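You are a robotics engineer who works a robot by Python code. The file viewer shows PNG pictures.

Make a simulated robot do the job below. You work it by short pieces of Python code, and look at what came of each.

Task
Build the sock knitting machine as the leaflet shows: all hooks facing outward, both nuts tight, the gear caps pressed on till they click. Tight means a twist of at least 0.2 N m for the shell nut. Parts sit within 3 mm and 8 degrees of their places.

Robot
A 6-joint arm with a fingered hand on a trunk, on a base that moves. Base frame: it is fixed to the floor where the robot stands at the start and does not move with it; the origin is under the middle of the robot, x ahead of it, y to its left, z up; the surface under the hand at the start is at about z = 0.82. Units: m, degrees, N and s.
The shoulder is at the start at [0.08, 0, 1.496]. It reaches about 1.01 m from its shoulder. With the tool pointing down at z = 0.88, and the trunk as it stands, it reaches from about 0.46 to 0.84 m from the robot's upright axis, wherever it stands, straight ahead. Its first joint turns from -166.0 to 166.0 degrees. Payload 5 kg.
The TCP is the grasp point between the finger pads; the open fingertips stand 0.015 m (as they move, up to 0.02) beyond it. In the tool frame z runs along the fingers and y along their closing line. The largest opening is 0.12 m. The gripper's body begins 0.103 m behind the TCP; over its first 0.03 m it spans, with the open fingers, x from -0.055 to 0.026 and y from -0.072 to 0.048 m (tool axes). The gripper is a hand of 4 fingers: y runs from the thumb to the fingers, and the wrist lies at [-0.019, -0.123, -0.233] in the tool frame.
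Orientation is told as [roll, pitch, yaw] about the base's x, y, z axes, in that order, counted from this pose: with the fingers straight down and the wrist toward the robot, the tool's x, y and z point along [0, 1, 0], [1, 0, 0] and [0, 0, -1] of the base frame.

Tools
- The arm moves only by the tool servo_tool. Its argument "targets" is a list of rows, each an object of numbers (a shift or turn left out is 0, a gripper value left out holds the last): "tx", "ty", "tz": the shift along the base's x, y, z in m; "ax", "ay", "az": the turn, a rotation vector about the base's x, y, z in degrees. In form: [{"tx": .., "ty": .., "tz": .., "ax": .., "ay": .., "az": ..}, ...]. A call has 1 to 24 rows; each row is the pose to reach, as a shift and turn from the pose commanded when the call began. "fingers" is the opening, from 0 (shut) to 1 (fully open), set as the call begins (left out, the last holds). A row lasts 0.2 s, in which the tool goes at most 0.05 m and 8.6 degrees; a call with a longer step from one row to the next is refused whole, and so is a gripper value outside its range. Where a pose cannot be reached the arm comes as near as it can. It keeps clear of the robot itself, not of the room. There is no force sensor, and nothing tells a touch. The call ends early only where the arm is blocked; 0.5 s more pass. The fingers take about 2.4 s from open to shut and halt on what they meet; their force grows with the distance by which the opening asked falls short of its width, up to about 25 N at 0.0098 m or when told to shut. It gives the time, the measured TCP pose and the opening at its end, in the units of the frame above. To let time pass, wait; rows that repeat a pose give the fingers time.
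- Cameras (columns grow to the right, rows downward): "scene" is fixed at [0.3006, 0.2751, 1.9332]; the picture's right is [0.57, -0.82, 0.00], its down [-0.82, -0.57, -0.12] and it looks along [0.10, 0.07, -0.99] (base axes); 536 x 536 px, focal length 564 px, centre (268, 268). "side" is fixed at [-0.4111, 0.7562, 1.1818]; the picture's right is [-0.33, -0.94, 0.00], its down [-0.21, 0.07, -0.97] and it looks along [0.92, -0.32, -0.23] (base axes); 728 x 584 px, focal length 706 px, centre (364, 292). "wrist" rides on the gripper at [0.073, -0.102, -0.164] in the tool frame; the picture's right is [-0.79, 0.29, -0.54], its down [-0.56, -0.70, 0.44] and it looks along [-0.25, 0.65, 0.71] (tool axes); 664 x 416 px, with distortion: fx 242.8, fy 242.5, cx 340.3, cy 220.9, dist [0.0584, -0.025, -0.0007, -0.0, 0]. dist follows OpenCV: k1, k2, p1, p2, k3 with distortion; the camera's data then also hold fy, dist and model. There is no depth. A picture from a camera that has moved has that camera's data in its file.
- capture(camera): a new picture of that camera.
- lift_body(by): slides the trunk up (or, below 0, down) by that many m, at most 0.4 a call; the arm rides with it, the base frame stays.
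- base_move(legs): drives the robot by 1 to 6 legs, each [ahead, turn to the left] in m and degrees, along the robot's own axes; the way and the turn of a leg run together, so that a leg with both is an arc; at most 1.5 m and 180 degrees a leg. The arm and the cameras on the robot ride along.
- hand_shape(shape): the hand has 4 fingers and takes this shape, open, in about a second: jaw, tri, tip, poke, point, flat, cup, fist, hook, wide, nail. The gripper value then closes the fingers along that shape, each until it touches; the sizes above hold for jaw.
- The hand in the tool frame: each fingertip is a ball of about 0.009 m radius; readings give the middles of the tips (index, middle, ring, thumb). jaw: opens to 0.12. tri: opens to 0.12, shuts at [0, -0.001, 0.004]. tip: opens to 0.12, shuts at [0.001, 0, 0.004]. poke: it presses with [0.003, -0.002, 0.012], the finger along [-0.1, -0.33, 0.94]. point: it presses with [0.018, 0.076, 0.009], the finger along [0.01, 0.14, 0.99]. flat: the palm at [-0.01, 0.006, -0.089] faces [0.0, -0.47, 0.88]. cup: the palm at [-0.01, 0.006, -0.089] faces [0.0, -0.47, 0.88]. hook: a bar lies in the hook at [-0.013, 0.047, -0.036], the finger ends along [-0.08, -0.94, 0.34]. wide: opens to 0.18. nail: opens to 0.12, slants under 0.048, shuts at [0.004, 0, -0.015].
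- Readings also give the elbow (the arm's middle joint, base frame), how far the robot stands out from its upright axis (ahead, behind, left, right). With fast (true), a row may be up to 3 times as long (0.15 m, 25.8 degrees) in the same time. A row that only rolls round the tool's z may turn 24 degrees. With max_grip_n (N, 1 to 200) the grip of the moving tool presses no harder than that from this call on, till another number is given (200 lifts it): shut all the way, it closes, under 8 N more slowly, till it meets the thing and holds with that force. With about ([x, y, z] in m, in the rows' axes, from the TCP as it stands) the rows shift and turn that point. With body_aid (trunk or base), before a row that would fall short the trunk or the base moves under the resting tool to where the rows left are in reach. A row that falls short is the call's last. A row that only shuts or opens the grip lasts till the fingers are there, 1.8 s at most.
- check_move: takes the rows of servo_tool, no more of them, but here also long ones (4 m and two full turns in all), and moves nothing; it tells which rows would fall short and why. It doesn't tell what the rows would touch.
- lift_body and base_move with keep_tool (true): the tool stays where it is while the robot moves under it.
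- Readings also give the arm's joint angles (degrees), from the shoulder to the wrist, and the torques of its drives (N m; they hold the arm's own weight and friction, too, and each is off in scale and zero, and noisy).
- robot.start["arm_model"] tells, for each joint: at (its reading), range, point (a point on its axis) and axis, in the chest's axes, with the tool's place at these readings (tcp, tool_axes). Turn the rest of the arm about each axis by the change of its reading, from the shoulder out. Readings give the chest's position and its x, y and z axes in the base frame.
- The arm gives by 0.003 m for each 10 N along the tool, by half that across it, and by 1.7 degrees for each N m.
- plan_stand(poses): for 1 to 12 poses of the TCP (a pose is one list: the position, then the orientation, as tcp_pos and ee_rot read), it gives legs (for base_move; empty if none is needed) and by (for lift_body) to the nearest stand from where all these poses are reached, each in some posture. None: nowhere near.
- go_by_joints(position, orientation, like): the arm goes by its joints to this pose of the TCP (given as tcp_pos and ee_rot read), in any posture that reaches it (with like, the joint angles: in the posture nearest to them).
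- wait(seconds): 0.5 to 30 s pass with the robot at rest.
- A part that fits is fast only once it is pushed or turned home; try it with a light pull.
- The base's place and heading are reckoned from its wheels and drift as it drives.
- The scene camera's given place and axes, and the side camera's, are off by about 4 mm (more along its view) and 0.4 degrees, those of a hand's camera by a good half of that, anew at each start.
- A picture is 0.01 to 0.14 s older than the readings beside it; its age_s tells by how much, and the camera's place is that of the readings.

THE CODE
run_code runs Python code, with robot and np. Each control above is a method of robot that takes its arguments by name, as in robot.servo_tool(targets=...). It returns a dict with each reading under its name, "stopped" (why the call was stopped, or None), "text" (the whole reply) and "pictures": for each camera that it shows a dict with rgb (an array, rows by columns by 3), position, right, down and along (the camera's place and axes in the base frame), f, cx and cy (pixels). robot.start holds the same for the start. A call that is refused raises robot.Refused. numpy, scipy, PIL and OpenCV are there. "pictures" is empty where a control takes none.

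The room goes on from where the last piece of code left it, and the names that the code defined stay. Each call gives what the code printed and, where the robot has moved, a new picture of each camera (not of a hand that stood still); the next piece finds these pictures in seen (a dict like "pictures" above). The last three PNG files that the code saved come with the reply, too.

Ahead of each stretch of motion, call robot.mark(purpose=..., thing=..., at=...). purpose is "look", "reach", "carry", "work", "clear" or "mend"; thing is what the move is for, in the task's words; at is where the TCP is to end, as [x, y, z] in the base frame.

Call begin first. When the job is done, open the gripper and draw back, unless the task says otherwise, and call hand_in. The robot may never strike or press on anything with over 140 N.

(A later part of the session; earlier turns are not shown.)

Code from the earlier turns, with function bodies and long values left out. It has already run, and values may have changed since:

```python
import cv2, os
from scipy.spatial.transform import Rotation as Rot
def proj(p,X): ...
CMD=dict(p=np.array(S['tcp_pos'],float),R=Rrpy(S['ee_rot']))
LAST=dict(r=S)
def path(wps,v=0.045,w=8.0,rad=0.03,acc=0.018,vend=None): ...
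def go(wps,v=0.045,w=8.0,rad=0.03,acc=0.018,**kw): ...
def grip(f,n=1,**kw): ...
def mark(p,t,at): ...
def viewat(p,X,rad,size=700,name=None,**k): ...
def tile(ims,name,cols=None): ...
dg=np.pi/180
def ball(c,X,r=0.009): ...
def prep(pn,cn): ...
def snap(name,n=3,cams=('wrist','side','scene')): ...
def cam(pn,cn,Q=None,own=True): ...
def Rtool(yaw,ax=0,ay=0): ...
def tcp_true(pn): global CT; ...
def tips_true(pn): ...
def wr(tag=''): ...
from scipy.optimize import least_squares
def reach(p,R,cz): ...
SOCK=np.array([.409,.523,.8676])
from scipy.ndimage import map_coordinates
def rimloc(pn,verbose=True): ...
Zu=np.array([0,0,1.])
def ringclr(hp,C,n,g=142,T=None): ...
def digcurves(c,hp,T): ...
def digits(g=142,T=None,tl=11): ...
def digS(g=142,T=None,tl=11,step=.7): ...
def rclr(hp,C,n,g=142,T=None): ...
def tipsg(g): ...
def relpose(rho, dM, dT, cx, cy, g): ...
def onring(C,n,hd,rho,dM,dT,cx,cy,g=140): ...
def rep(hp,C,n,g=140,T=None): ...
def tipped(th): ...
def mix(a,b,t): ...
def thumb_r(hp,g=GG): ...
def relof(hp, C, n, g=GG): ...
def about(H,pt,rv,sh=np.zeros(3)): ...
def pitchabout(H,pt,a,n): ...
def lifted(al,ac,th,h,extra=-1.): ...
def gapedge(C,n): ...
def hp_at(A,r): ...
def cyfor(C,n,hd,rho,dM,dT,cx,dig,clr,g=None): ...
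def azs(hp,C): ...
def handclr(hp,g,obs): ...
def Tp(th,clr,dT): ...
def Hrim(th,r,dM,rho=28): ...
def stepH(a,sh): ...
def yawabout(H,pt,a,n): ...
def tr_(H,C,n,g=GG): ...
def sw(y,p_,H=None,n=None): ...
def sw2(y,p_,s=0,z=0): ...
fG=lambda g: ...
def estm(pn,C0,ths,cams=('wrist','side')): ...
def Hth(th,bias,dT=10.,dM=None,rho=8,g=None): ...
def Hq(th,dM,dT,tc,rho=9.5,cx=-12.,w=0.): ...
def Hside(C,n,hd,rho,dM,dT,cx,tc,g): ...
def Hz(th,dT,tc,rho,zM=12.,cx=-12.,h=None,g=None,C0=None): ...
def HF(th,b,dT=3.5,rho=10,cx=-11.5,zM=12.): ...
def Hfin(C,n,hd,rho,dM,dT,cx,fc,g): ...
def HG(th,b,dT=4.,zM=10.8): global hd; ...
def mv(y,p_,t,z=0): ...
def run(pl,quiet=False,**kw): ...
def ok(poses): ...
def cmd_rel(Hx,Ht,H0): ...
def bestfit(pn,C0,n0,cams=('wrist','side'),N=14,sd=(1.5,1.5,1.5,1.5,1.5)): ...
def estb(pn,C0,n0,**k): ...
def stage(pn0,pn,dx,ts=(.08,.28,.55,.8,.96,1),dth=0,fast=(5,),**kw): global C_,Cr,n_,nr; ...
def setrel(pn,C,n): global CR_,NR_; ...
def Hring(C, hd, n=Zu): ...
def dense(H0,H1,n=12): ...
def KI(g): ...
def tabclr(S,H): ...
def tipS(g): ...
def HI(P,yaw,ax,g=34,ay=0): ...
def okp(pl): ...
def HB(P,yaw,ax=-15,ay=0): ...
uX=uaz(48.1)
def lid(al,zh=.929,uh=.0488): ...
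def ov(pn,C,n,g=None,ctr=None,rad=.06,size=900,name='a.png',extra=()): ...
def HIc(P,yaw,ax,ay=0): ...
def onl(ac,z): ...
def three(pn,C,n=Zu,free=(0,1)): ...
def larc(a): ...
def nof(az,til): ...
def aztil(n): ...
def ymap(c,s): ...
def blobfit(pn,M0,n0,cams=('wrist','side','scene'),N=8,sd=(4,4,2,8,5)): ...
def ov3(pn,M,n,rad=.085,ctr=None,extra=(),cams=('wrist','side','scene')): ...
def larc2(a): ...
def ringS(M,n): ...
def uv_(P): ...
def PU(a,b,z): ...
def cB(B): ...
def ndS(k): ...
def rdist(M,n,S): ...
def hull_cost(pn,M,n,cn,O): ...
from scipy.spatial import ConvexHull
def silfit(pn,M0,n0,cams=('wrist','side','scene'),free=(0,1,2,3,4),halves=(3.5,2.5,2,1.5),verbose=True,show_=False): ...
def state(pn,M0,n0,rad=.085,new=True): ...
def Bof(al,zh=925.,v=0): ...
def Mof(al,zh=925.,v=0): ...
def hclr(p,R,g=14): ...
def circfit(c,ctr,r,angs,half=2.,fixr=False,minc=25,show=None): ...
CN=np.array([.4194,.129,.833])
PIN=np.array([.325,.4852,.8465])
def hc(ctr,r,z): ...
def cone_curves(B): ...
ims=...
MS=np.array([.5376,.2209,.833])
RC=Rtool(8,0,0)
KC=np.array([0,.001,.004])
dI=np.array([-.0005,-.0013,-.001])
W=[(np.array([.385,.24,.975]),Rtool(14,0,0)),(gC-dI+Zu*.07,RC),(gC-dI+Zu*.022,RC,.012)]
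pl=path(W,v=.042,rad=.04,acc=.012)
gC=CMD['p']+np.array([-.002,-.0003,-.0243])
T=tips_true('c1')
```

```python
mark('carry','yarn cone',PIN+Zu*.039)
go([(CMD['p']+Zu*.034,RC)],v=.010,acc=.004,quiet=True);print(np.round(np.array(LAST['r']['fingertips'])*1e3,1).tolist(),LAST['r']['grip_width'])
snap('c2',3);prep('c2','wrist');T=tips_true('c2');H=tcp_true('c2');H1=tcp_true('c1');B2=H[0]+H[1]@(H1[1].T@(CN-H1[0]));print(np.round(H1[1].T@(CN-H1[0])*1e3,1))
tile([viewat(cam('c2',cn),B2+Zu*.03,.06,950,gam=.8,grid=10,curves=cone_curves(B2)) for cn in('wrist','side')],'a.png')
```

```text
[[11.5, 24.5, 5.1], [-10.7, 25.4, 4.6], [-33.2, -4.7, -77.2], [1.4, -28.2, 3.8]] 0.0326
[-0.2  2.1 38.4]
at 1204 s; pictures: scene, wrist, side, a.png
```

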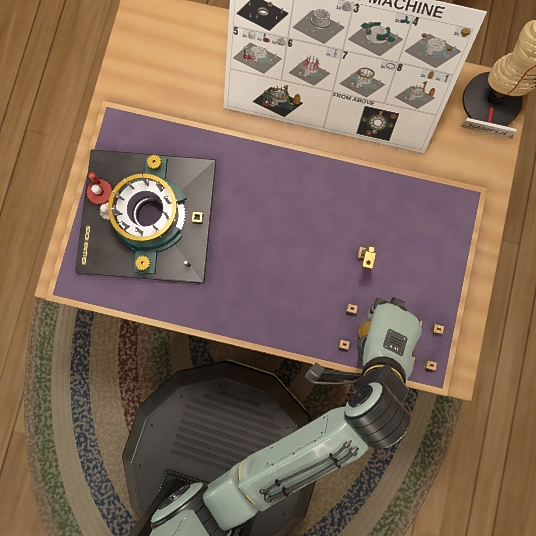

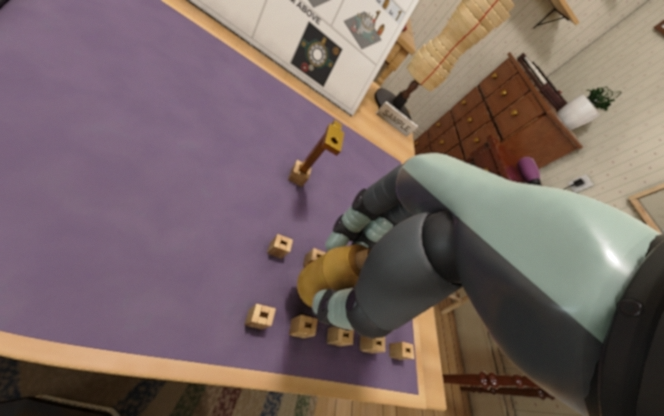

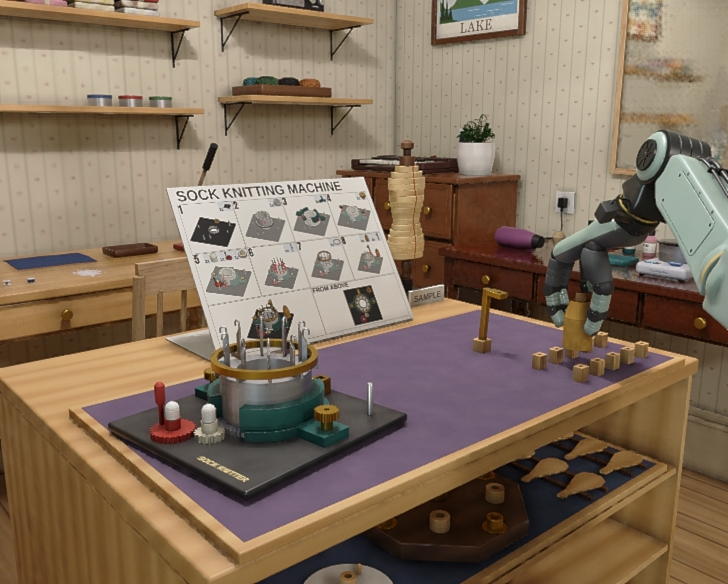

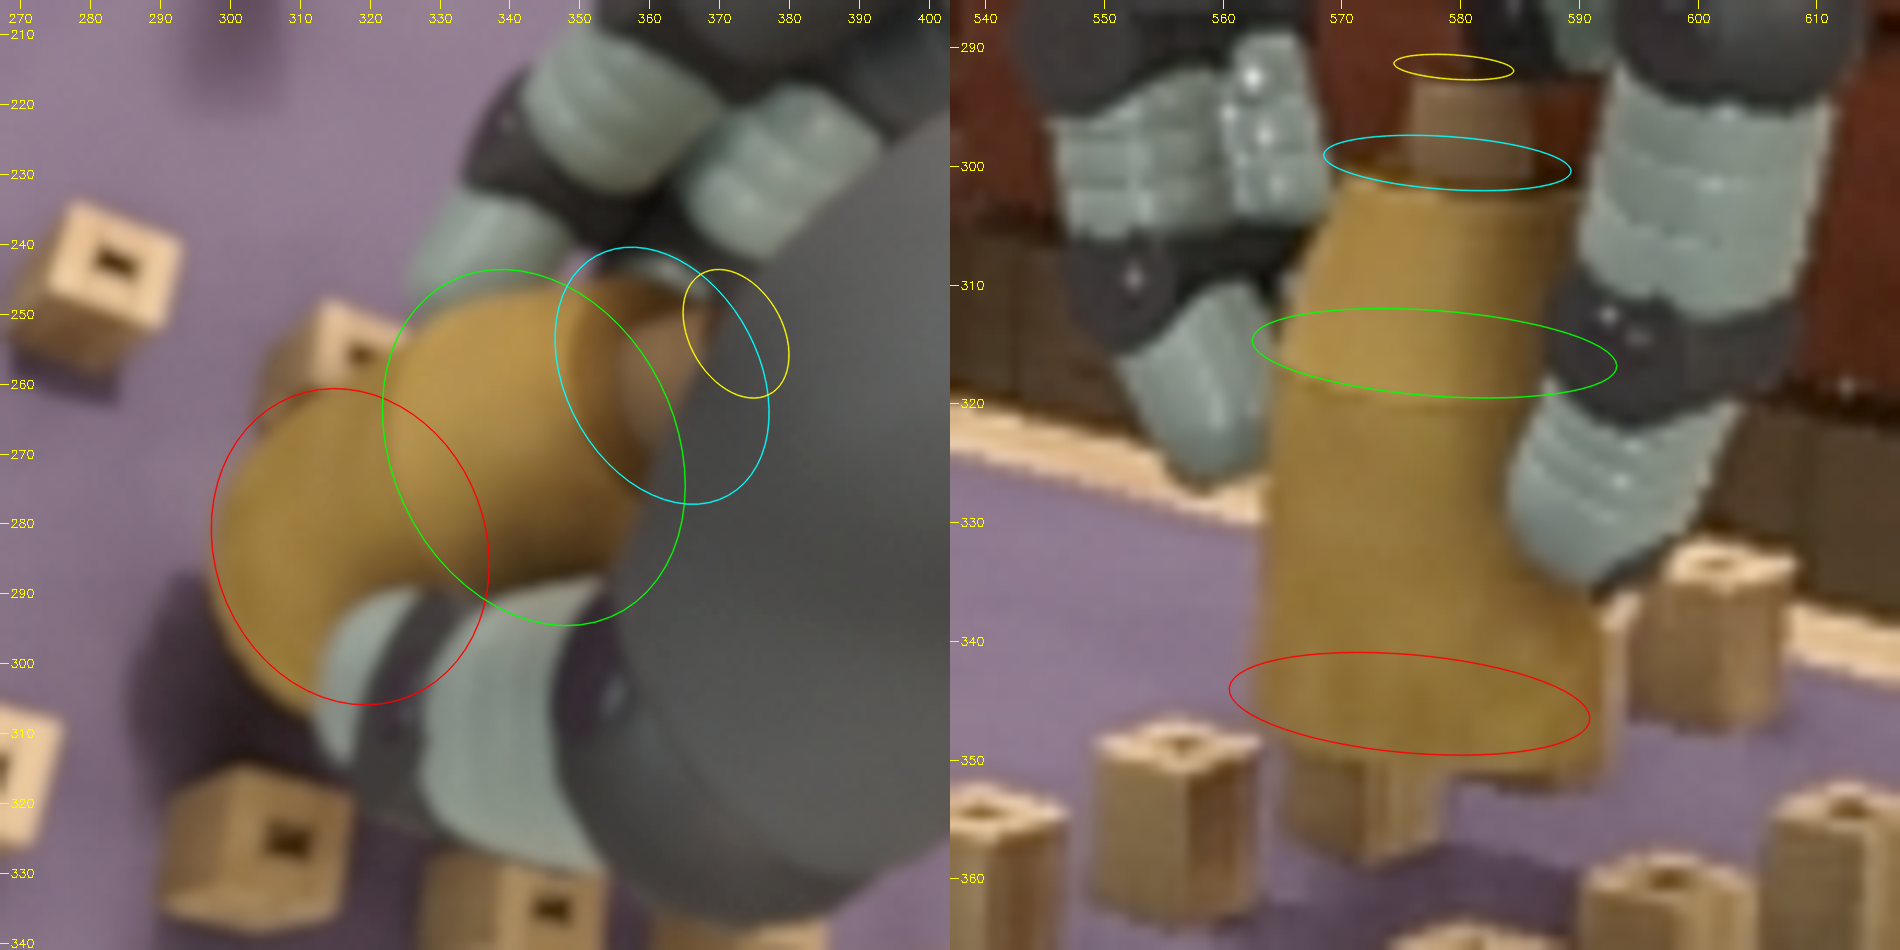

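```python
KCo=np.array([-.0007,.0005,.040])
hp=PIN.copy();hp[2]=.893;pC_=hp-RC@KCo-dI
W=[(CMD['p']*.8+pC_*.2+Zu*.022,RC),(pC_+np.array([.008,-.03,.008]),RC),(pC_,RC,.012)]
pl=path(W,v=.035,rad=.04,acc=.007);print(len(pl),okp(pl))
mark('carry','yarn cone',pC_)
run(pl);print(np.round(np.array(LAST['r']['fingertips'])*1e3,1).tolist())
snap('c3',4);prep('c3','wrist');H=tcp_true('c3');B3=H[0]+H[1]@KCo;print(np.round((B3-PIN)*1e3,1))
pinc=[hc(PIN,.003,.8465),hc(PIN,.003,.885)]
tile([viewat(cam('c3',cn),B3+Zu*.015,.07,950,gam=.8,grid=10,curves=cone_curves(B3)+pinc) for cn in('wrist','side')],'a.png')
```

```text
16 ok
t 1207.6 tcp [0.327, 0.4873, 0.9335] [0.0, -0.4, 8.1] err mm [ 2.1  0.2 -0.5] deg [ 0.06 -0.4   0.1 ] w 0.0333 stop None
   q [-31.5, -4.3, 0.0, 125.6, -23.4, -91.2, 34.0] tq [0.08, 9.87, 1.11, 10.27, -0.65, 1.15, 0.12] chest [-0.079, 0.1865, 1.4311]
[[12.9, 24.2, 5.0], [-10.7, 25.4, 4.6], [-33.2, -4.7, -77.2], [1.4, -28.2, 3.8]]
[ 2.2  1.2 46.6]
at 1208 s; pictures: scene, wrist, side, a.png
```

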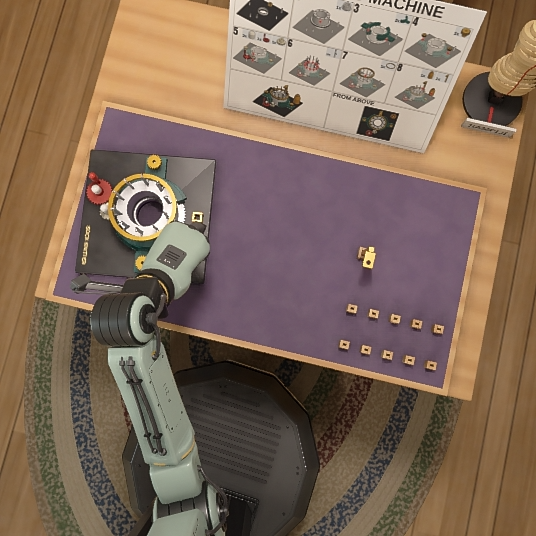

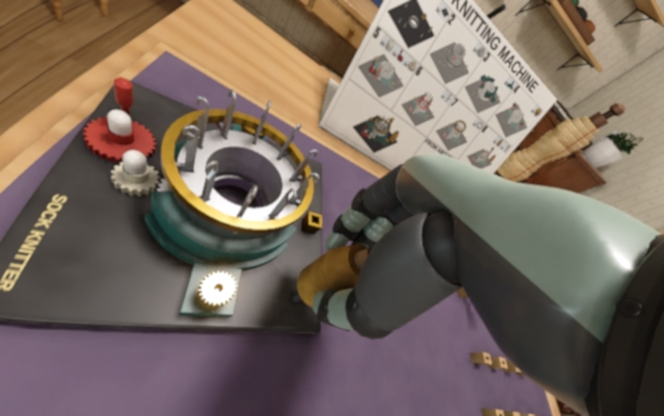

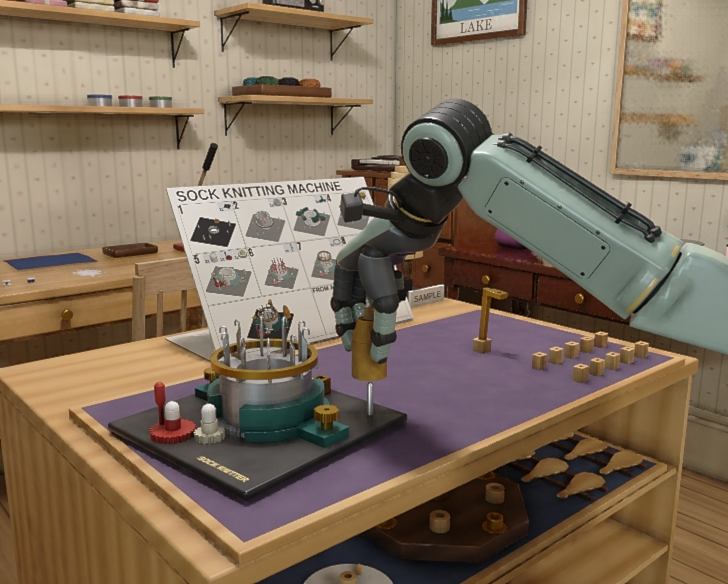

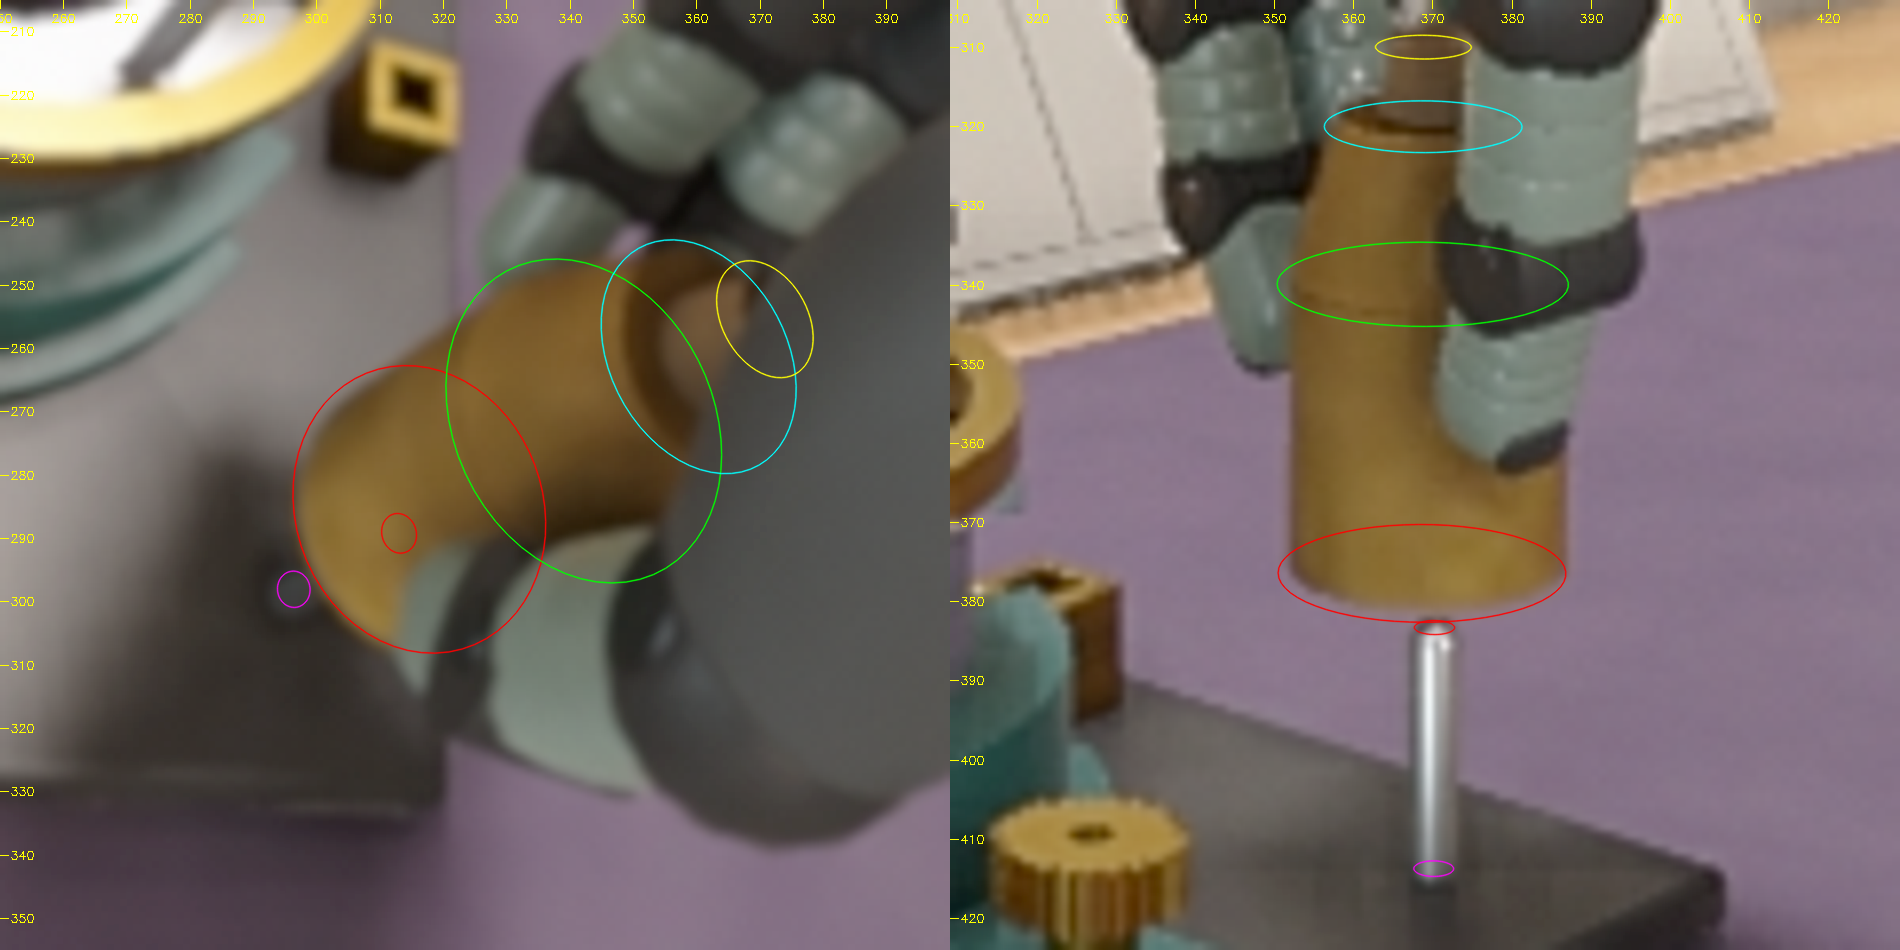

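```python
def edgepts(c,U,half,test,inn=2.5):
    f=c['rgb'].astype(float);hv=ConvexHull(U).vertices;ctr=U.mean(0);o=[]
    for i1,i2 in zip(hv,np.roll(hv,-1)):
        d=U[i2]-U[i1];L=np.linalg.norm(d)
        if L<.3: continue
        nn=np.array([d[1],-d[0]])/L;nn*=np.sign(nn@(U[i1]-ctr))
        for w in((.5,) if L<3 else np.linspace(0,1,int(L)+1)[1:-1]):
            u0=U[i1]*(1-w)+U[i2]*w;s=np.arange(-min(half+.5,max(inn,half)),half+.51,.25);Q=u0+s[:,None]*nn-.5
            if Q.min()<1 or Q[:,0].max()>f.shape[1]-2 or Q[:,1].max()>f.shape[0]-2: continue
            I=np.stack([map_coordinates(f[...,ch],[Q[:,1],Q[:,0]],order=1) for ch in range(3)],1)
            if not test(I): continue
            dv=I[-2:].mean(0)-I[:2].mean(0)
            if np.linalg.norm(dv)<20: continue
            g=(I-I[:2].mean(0))@dv/(dv@dv)
            if g.min()<-.3 or g.max()>1.3: continue
            i=np.argmax(g>.5);o.append((i1,i2,w,*(u0+(s[i-1]+(.5-g[i-1])/(g[i]-g[i-1])*.25)*nn),*nn))
    return np.array(o)
def ytest(I):
    Y=((I[:,0]+I[:,1])/2-I[:,2])/(I.mean(1)+15);o=I[-3:].mean(0);return Y[:3].mean()>.45 and Y[-3:].mean()<.25 and o[1]<o[0]+2
def hullfit(geo,x0,views,prior,halves=(3,2.5,2,2),test=ytest):
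    """geo(x,i): 3-D points of a convex body for view i"""
    x=np.array(x0,float)
    for half in halves:
        O=[(i,c,edgepts(c,proj(c,geo(x,i)),half,test)) for i,c in views];O=[o for o in O if len(o[2])>2]
        def res(y):
            r=[]
            for i,c,o in O:
                P=geo(y,i);r.append(((proj(c,P[o[:,0].astype(int)]*(1-o[:,2:3])+P[o[:,1].astype(int)]*o[:,2:3])-o[:,3:5])*o[:,5:7]).sum(1)/.3)
            return np.concatenate(r+[(y-x0)/prior])
        s=least_squares(res,x,loss='soft_l1',f_scale=1.);x=s.x
    sd=np.sqrt(np.diag(np.linalg.inv(s.jac.T@s.jac)));print([len(o[2]) for o in O],'med %.2f'%(np.median(abs(s.fun))*.3),np.round(x,2),'sd',np.round(sd,2));return x,O
tt_=np.arange(0,360,4.)*dg
def conegeo(B,tx,ty,pr):
    R=Rot.from_rotvec([-ty*dg,tx*dg,0]).as_matrix()
    return B+np.vstack([np.c_[r*np.cos(tt_),r*np.sin(tt_),0*tt_+z] for r,z in((pr[0],0),(pr[1],pr[2]),(pr[3],pr[4]))])@R.T*1e-3
x,O=hullfit(lambda x,i:conegeo(CN+np.r_[x[:3] if i==0 else x[3:6]]*1e-3,0,0,x[6:]),[0,0,0,0,0,0,20.3,20.3,42,13.5,68.5],[(0,cam('p12','side')),(0,cam('c0','side')),(0,cam('p12','scene')),(1,cam('c0','wrist'))],np.array([2,2,.5,2,2,1,1,1,3,1,1]))
prof=x[6:]
rimloc('c3');H=tcp_true('c3');Mr,nr=silfit('c3',PU(0,1.7,917.4),Zu+uX*1e-3,('wrist',))
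x,O=hullfit(lambda x,i:conegeo(PIN+x[:3]*1e-3,x[3],x[4],prof),[1.5,.8,47.5,0,0],[(0,cam('c3','side')),(0,cam('c3','wrist'))],np.array([5,5,5,4,4.]))
G=conegeo(PIN+x[:3]*1e-3,x[3],x[4],prof).reshape(3,-1,3)
tile([viewat(c,B3+Zu*.02,.055,950,gam=.8,grid=10,curves=list(G)+pinc,pts=[o[:,3:5]]) for i,c,o in O],'a.png')
print('in tool',np.round((PIN+x[:3]*1e-3-H[0])@H[1]*1e3,1))
```

```text
[54, 59, 75, 115] med 0.19 [-0.8   0.54 -0.76 -1.99  0.99  5.   19.74 21.42 43.26 12.9  70.01] sd [0.16 0.11 0.11 0.35 0.2  0.71 0.14 0.09 0.46 0.21 0.45]
rim 88 [ 0.52  0.23 -0.3 ] 0.17 true-cmd [ 1.4 -0.6 -0.5]
('wrist',) {'wrist': 143} med 0.12 b [-0.31] M [ -0.8   2.3 918.9] tilt 0.3 roll 0.4
[89, 89] med 0.19 [-0.62  1.13 47.93  2.27 -0.69] sd [0.1  0.08 0.12 0.25 0.23]
in tool [ 0.1 -2.1 39.1]
at 1208 s; pictures: a.png
```

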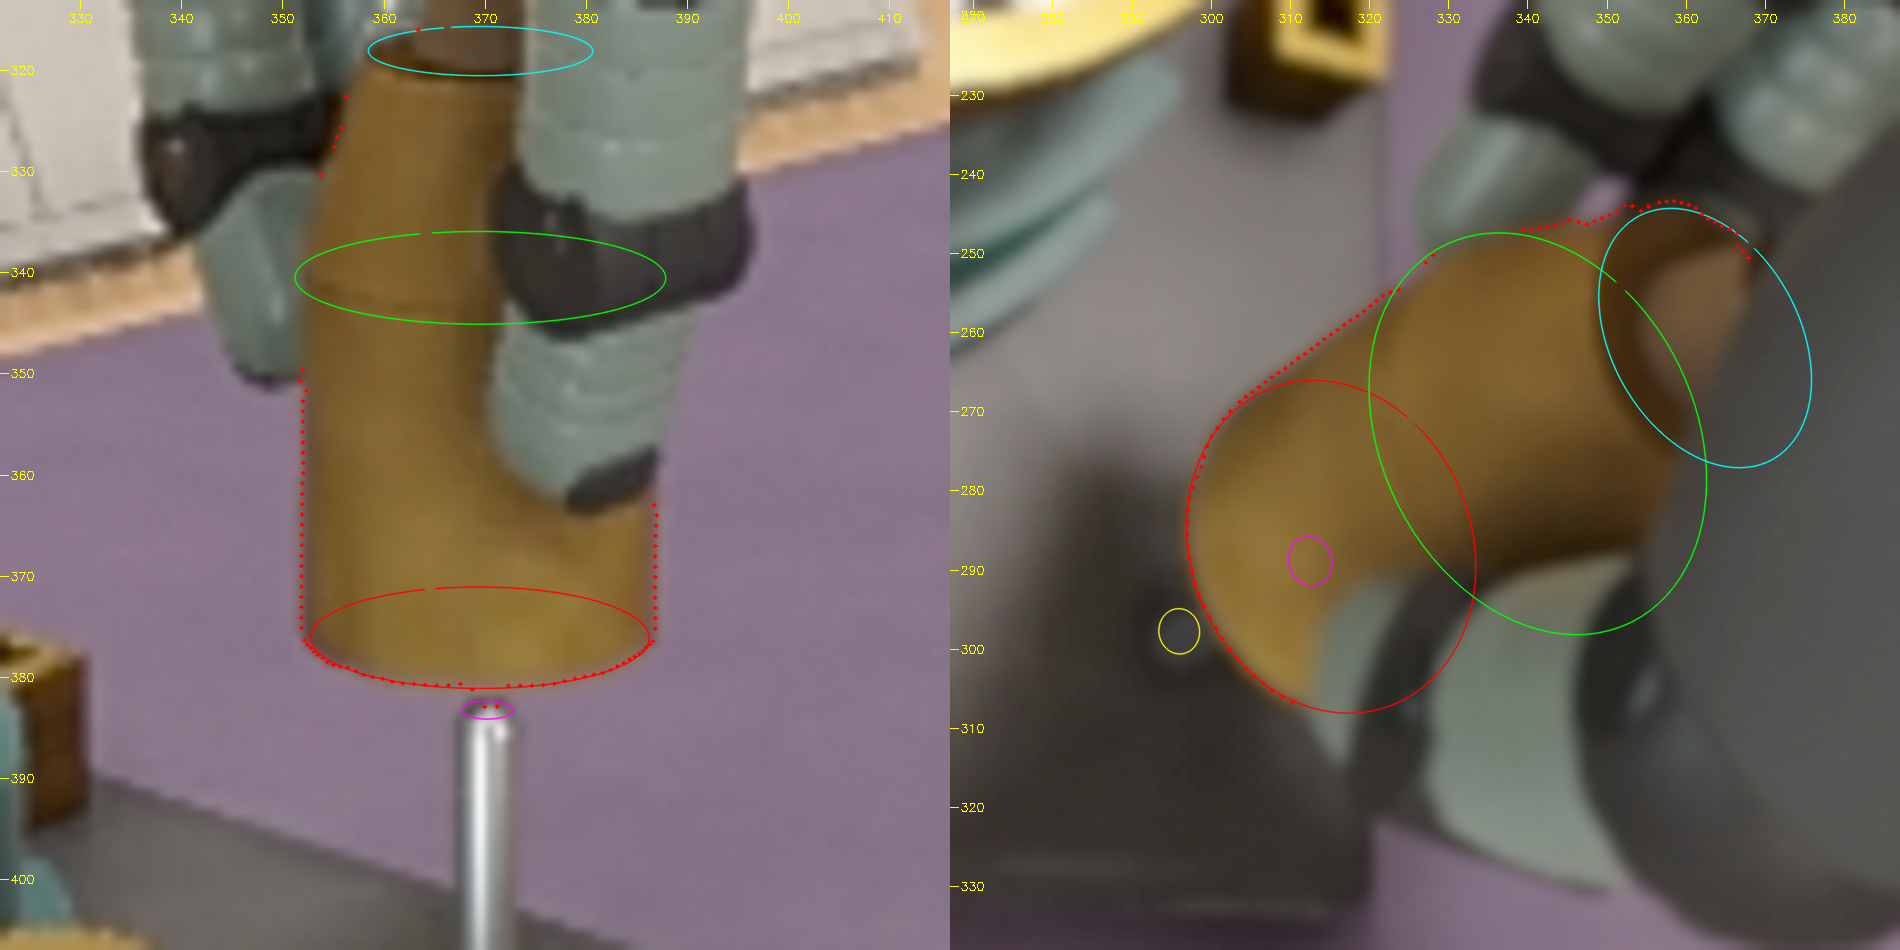

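```python
x,O=hullfit(lambda x,i:conegeo(PIN+x[:3]*1e-3,x[3],x[4],[x[5]+(x[9] if i else 0),x[5]+(x[9] if i else 0),x[6],x[7]+(x[9] if i else 0),x[8]]),[0,.8,47.5,0,0,20.4,43,13.3,69,0],[(0,cam('c3','side')),(1,cam('c3','wrist'))],np.array([5,5,5,4,4.,1,1.5,.5,.5,.3]))
print('in tool',np.round((PIN+x[:3]*1e-3-H[0])@H[1]*1e3,1))
ft=np.array(LAST['r']['fingertips'])[[0,1,3],:2]*1e3;rr=np.array([8.5,8.5,10.])
s=least_squares(lambda y:np.linalg.norm(ft-y[:2],axis=1)-rr-y[2],[0,0,20]);print('centre from tips',np.round(s.x,1));print('axis at tips',np.round((PIN+x[:3]*1e-3+np.array([x[3]*dg,x[4]*dg,1])*.035-H[0])@H[1]*1e3,1))
```

```text
[92, 92] med 0.09 [-0.11  1.   48.43  1.29 -0.05 20.5  43.94 13.84 68.98 -0.29] sd [0.14 0.09 0.14 0.46 0.2  0.06 0.61 0.27 0.29 0.08]
in tool [-0.1 -1.6 38.6]
centre from tips [-0.1  0.4 18.6]
axis at tips [-0.3 -0.7  3.6]
at 1208 s; pictures: none, as the robot has not moved
```

```python
p3_=CMD['p'].copy();sh=np.array([-.0004,-.001,0])
mark('carry','yarn cone',p3_+sh-Zu*.0484)
wr()
go([(p3_+sh-Zu*.005,RC),(p3_+sh-Zu*.016,RC)],v=.0035,acc=.002,rad=.002,quiet=True);wr()
snap('c4',3);rimloc('c4');H=tcp_true('c4');pf=[20.4,20.4,43.9,13.7,69]
x,O=hullfit(lambda x,i:conegeo(PIN+x[:3]*1e-3,x[3],x[4],pf),[0,0,32.5,1,0],[(0,cam('c4','side')),(1,cam('c4','wrist'))],np.array([5,5,5,4,4.]))
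print('in tool',np.round((PIN+x[:3]*1e-3-H[0])@H[1]*1e3,1))
G=conegeo(PIN+x[:3]*1e-3,x[3],x[4],pf).reshape(3,-1,3)
tile([viewat(c,PIN+Zu*.05,.06,800,gam=.8,grid=10,curves=list(G)+pinc) for i,c,o in O],'a.png')
```

```text
t 1207.6 yaw 8 F [-0.2  0.4 -0.5] Tz 0.07 w 0.0333 [[12.9, 24.2, 5.0], [1.4, -28.2, 3.8]] err [-0.1  2.1  0.5]
 t 1208.9 yaw 8 F [-0.1 -0.7 -1.9] Tz -0.02 w 0.0333 [[12.9, 24.2, 5.0], [1.4, -28.2, 3.8]] err [ 0.5  0.2 -0.2]
rim 83 [ 0.4   0.26 -0.26] 0.08 true-cmd [ 0.  -1.5 -0.5]
[89, 58] med 0.24 [-0.33 -0.89 31.73  1.81 -0.77] sd [0.31 0.1  0.15 0.37 0.23]
in tool [-0.4 -0.1 39.3]
at 1209 s; pictures: scene, wrist, side, a.png
```

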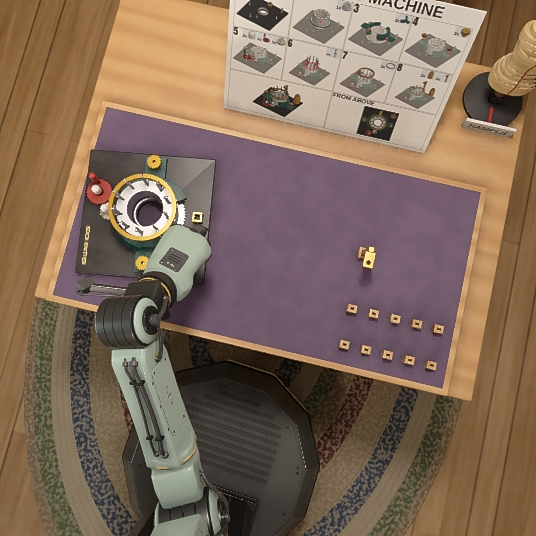

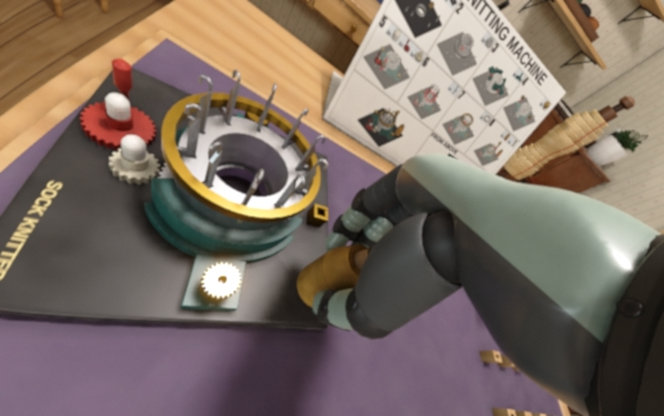

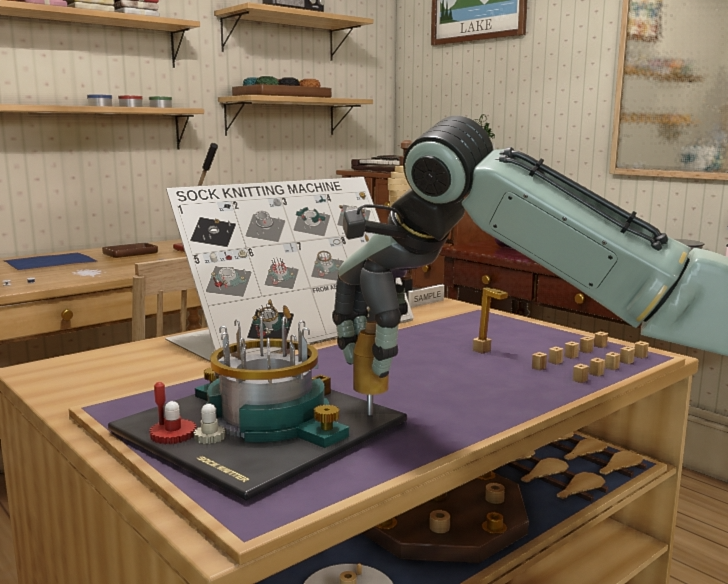

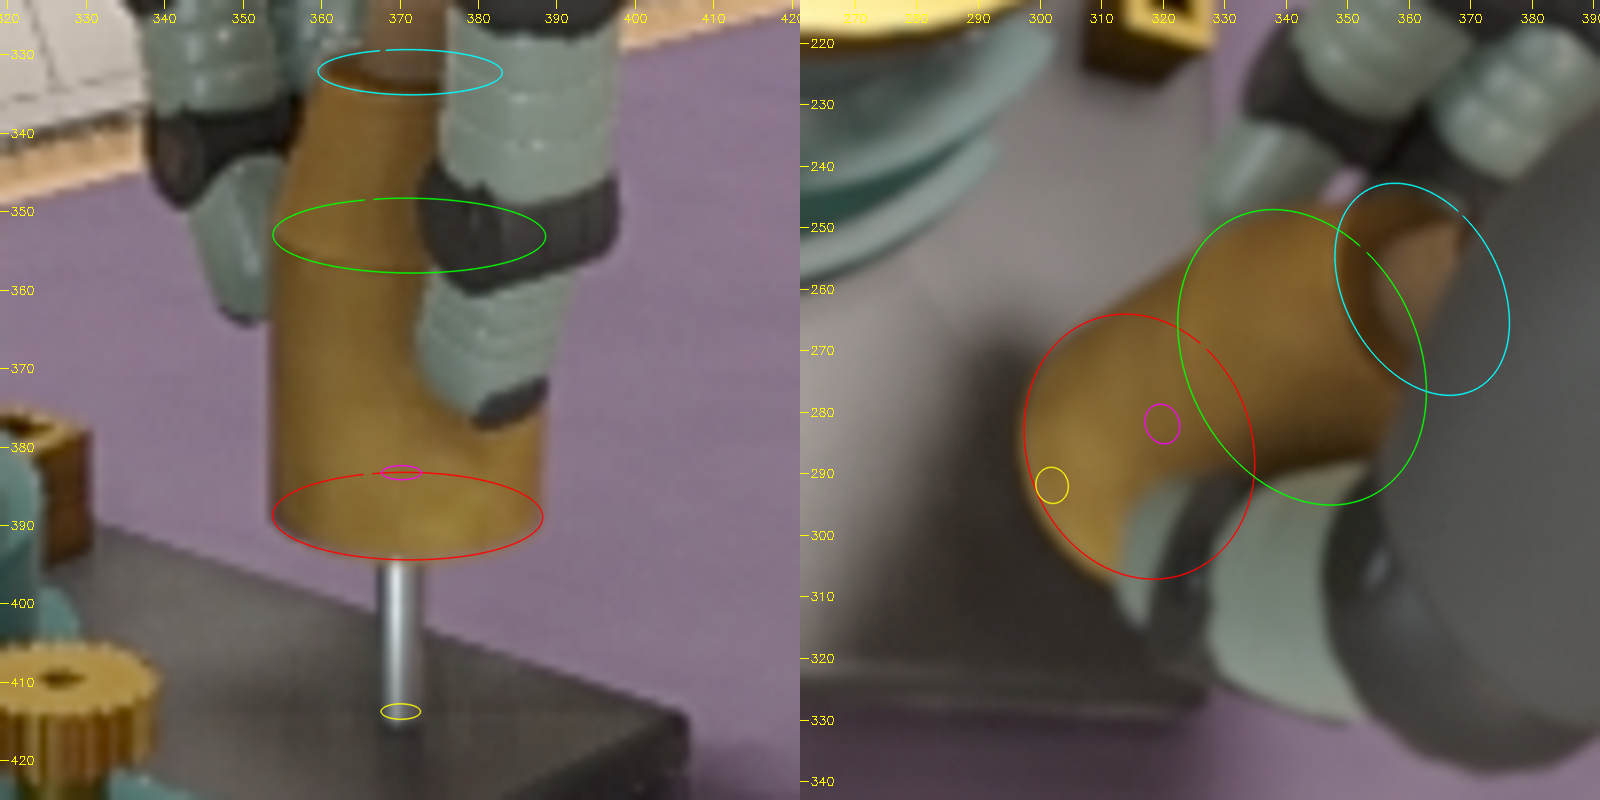

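```python
go([(CMD['p']+np.array([0,.0005,-.0325]),RC)],v=.006,acc=.002,quiet=True);wr()
snap('c5',3);rimloc('c5');H=tcp_true('c5')
x,O=hullfit(lambda x,i:conegeo(PIN+x[:3]*1e-3,x[3],x[4],pf),[0,0,0,1,0],[(0,cam('c5','side')),(1,cam('c5','wrist'))],np.array([5,5,5,4,4.]))
print('in tool',np.round((PIN+x[:3]*1e-3-H[0])@H[1]*1e3,1))
G=conegeo(PIN+x[:3]*1e-3,x[3],x[4],pf).reshape(3,-1,3)
tile([viewat(c,PIN+Zu*.03,.06,800,gam=.8,grid=10,curves=list(G)+pinc) for i,c,o in O],'a.png')
```

```text
t 1210.5 yaw 8 F [ 0.1 -0.4 -0.6] Tz -0.09 w 0.0333 [[12.9, 24.2, 5.0], [0.5, -27.5, 3.2]] err [0.4 0.9 1.3]
rim 87 [0.13 0.54 0.06] 0.15 true-cmd [ 0.4 -1.  -1.6]
[65, 55] med 0.28 [-1.16  0.31 -1.86  4.02 -1.66] sd [0.33 0.12 0.26 0.43 0.29]
in tool [-0.  -1.3 39.3]
at 1211 s; pictures: scene, wrist, side, a.png
```

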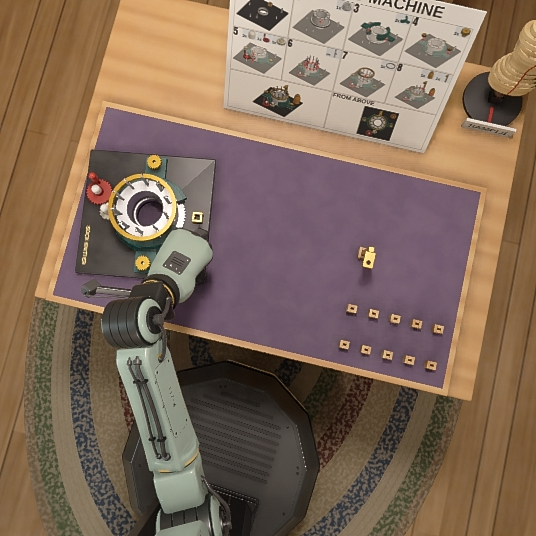

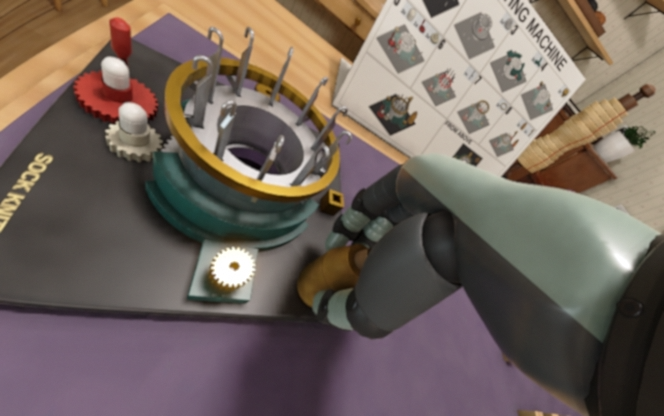

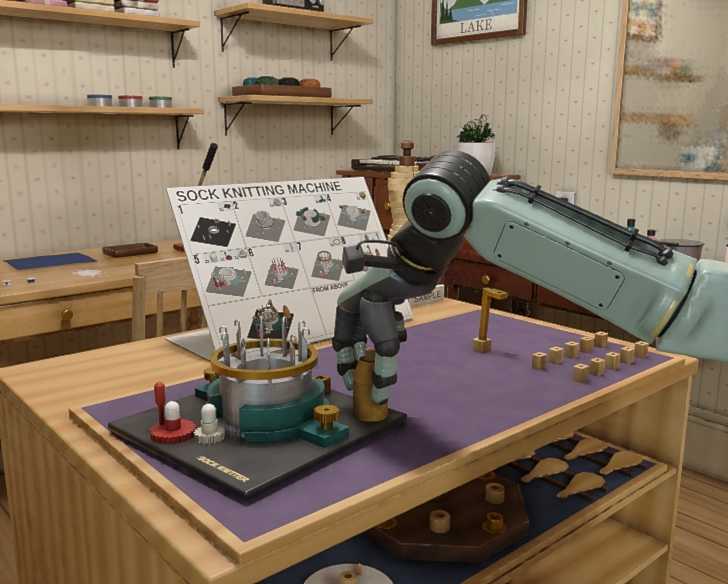

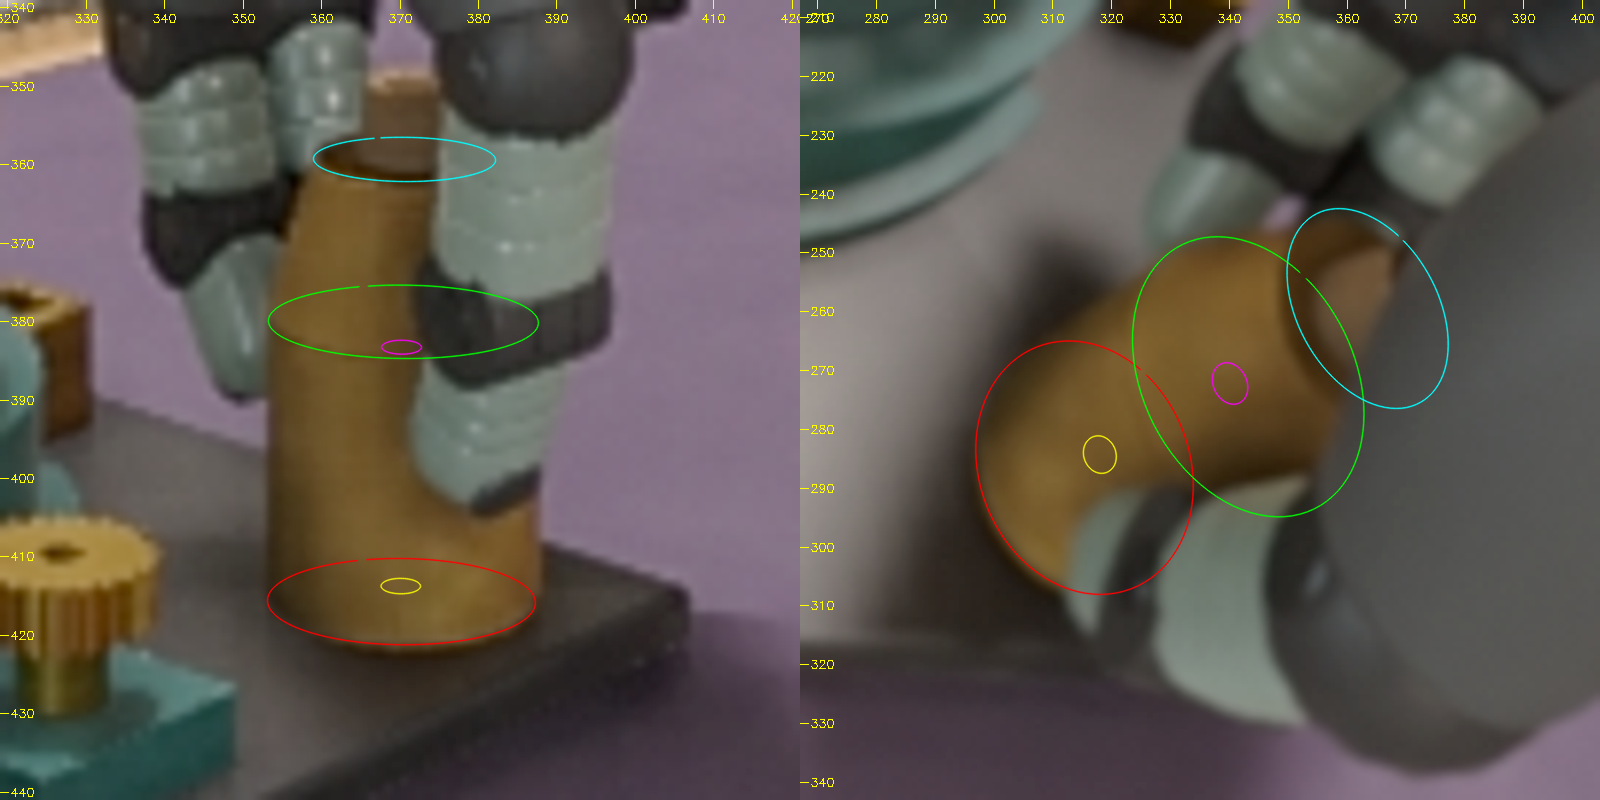

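```python
def box(x0,x1,y0,y1,z0,z1): return np.array([(x,y,z) for z in(z0,z1) for x,y in((x0,y0),(x1,y0),(x1,y1),(x0,y1))],float)
BE=[[0,1,2,3,0],[4,5,6,7,4],[0,4],[1,5],[2,6],[3,7]]
MD=dict(w=4.4,L=103,aw=8.5,al=32,at=6)
def mastgeo(T,az,tx=0,ty=0,d=MD):
    """T: centre of the post's top; local x along the arm"""
    R=Rot.from_rotvec([-ty*dg,tx*dg,0]).as_matrix()@Rot.from_rotvec([0,0,az*dg]).as_matrix()
    return [T+b@R.T*1e-3 for b in(box(-d['w'],d['w'],-d['w'],d['w'],-d['L'],0),box(d['w'],d['al'],-d['aw'],d['aw'],-d['at'],0))]
def bcur(bs): return [b[e] for b in bs for e in BE]
MT=np.array([.5376,.2209,.936])
def vline(c,X,rad,size,curves=(),pts=(),**k):
    im=viewat(c,X,rad,size,**k);cc=np.round(proj(c,X));h=int(np.ceil(rad/np.linalg.norm(np.array(X)-c['position'])*c['f']));s=size/(2*h)
    for cv in curves: cv2.polylines(im,[np.round(((proj(c,cv)-(cc-h))*s-.5)*16).astype(np.int32)],False,(0,255,255),1,cv2.LINE_AA,4)
    for q in pts:
        for u_ in np.atleast_2d(q): cv2.circle(im,tuple(int(v) for v in np.round(((u_-(cc-h))*s-.5)*16)),20,(255,0,0),-1,cv2.LINE_AA,4)
    return im
VW=[('c0','wrist'),('c1','wrist'),('p5','wrist'),('p4','wrist'),('c5','side'),('c5','scene')]
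tile([vline(cam(*v),MT-Zu*.05,.068,660,bcur(mastgeo(MT,201)),gam=.8,grid=10) for v in VW],'a.png',3)
tile([viewat(cam(pn,'wrist'),SOCK,.02,660,gam=.7,grid=5) for pn in('c3','c5','p12')],'b.png')
for yaw in(111,100): print(yaw,reach(MT-Zu*.012,Rtool(yaw,0,0),1.431),reach(MT+Zu*.03,Rtool(yaw,0,0),1.431)[0])
print(reach(SOCK+Zu*.065,Rtool(30,0,0),1.431),reach(SOCK+Zu*.1,Rtool(30,0,0),1.431)[0])
```

```text
111 (np.float64(-2.65451260539713), array([  26.6052,   35.7238,    0.    ,   66.4223,   35.9384, -117.6545, -107.4808]), np.float64(0.6702195110788567)) -7.6522896839691015
100 (np.float64(1.0589280772761924), array([  27.8907,   32.4701,    0.    ,   72.17  ,   38.0634, -113.9411,  -97.4363]), np.float64(0.6522919098326966)) -3.753492124548586
(np.float64(31.875633040413547), array([-19.2887,   5.5485,   0.    , 114.3527,  -4.0625, -83.1244,   5.8359]), np.float64(0.47444014460345574)) 25.974221115774057
at 1211 s; pictures: a.png, b.png
```

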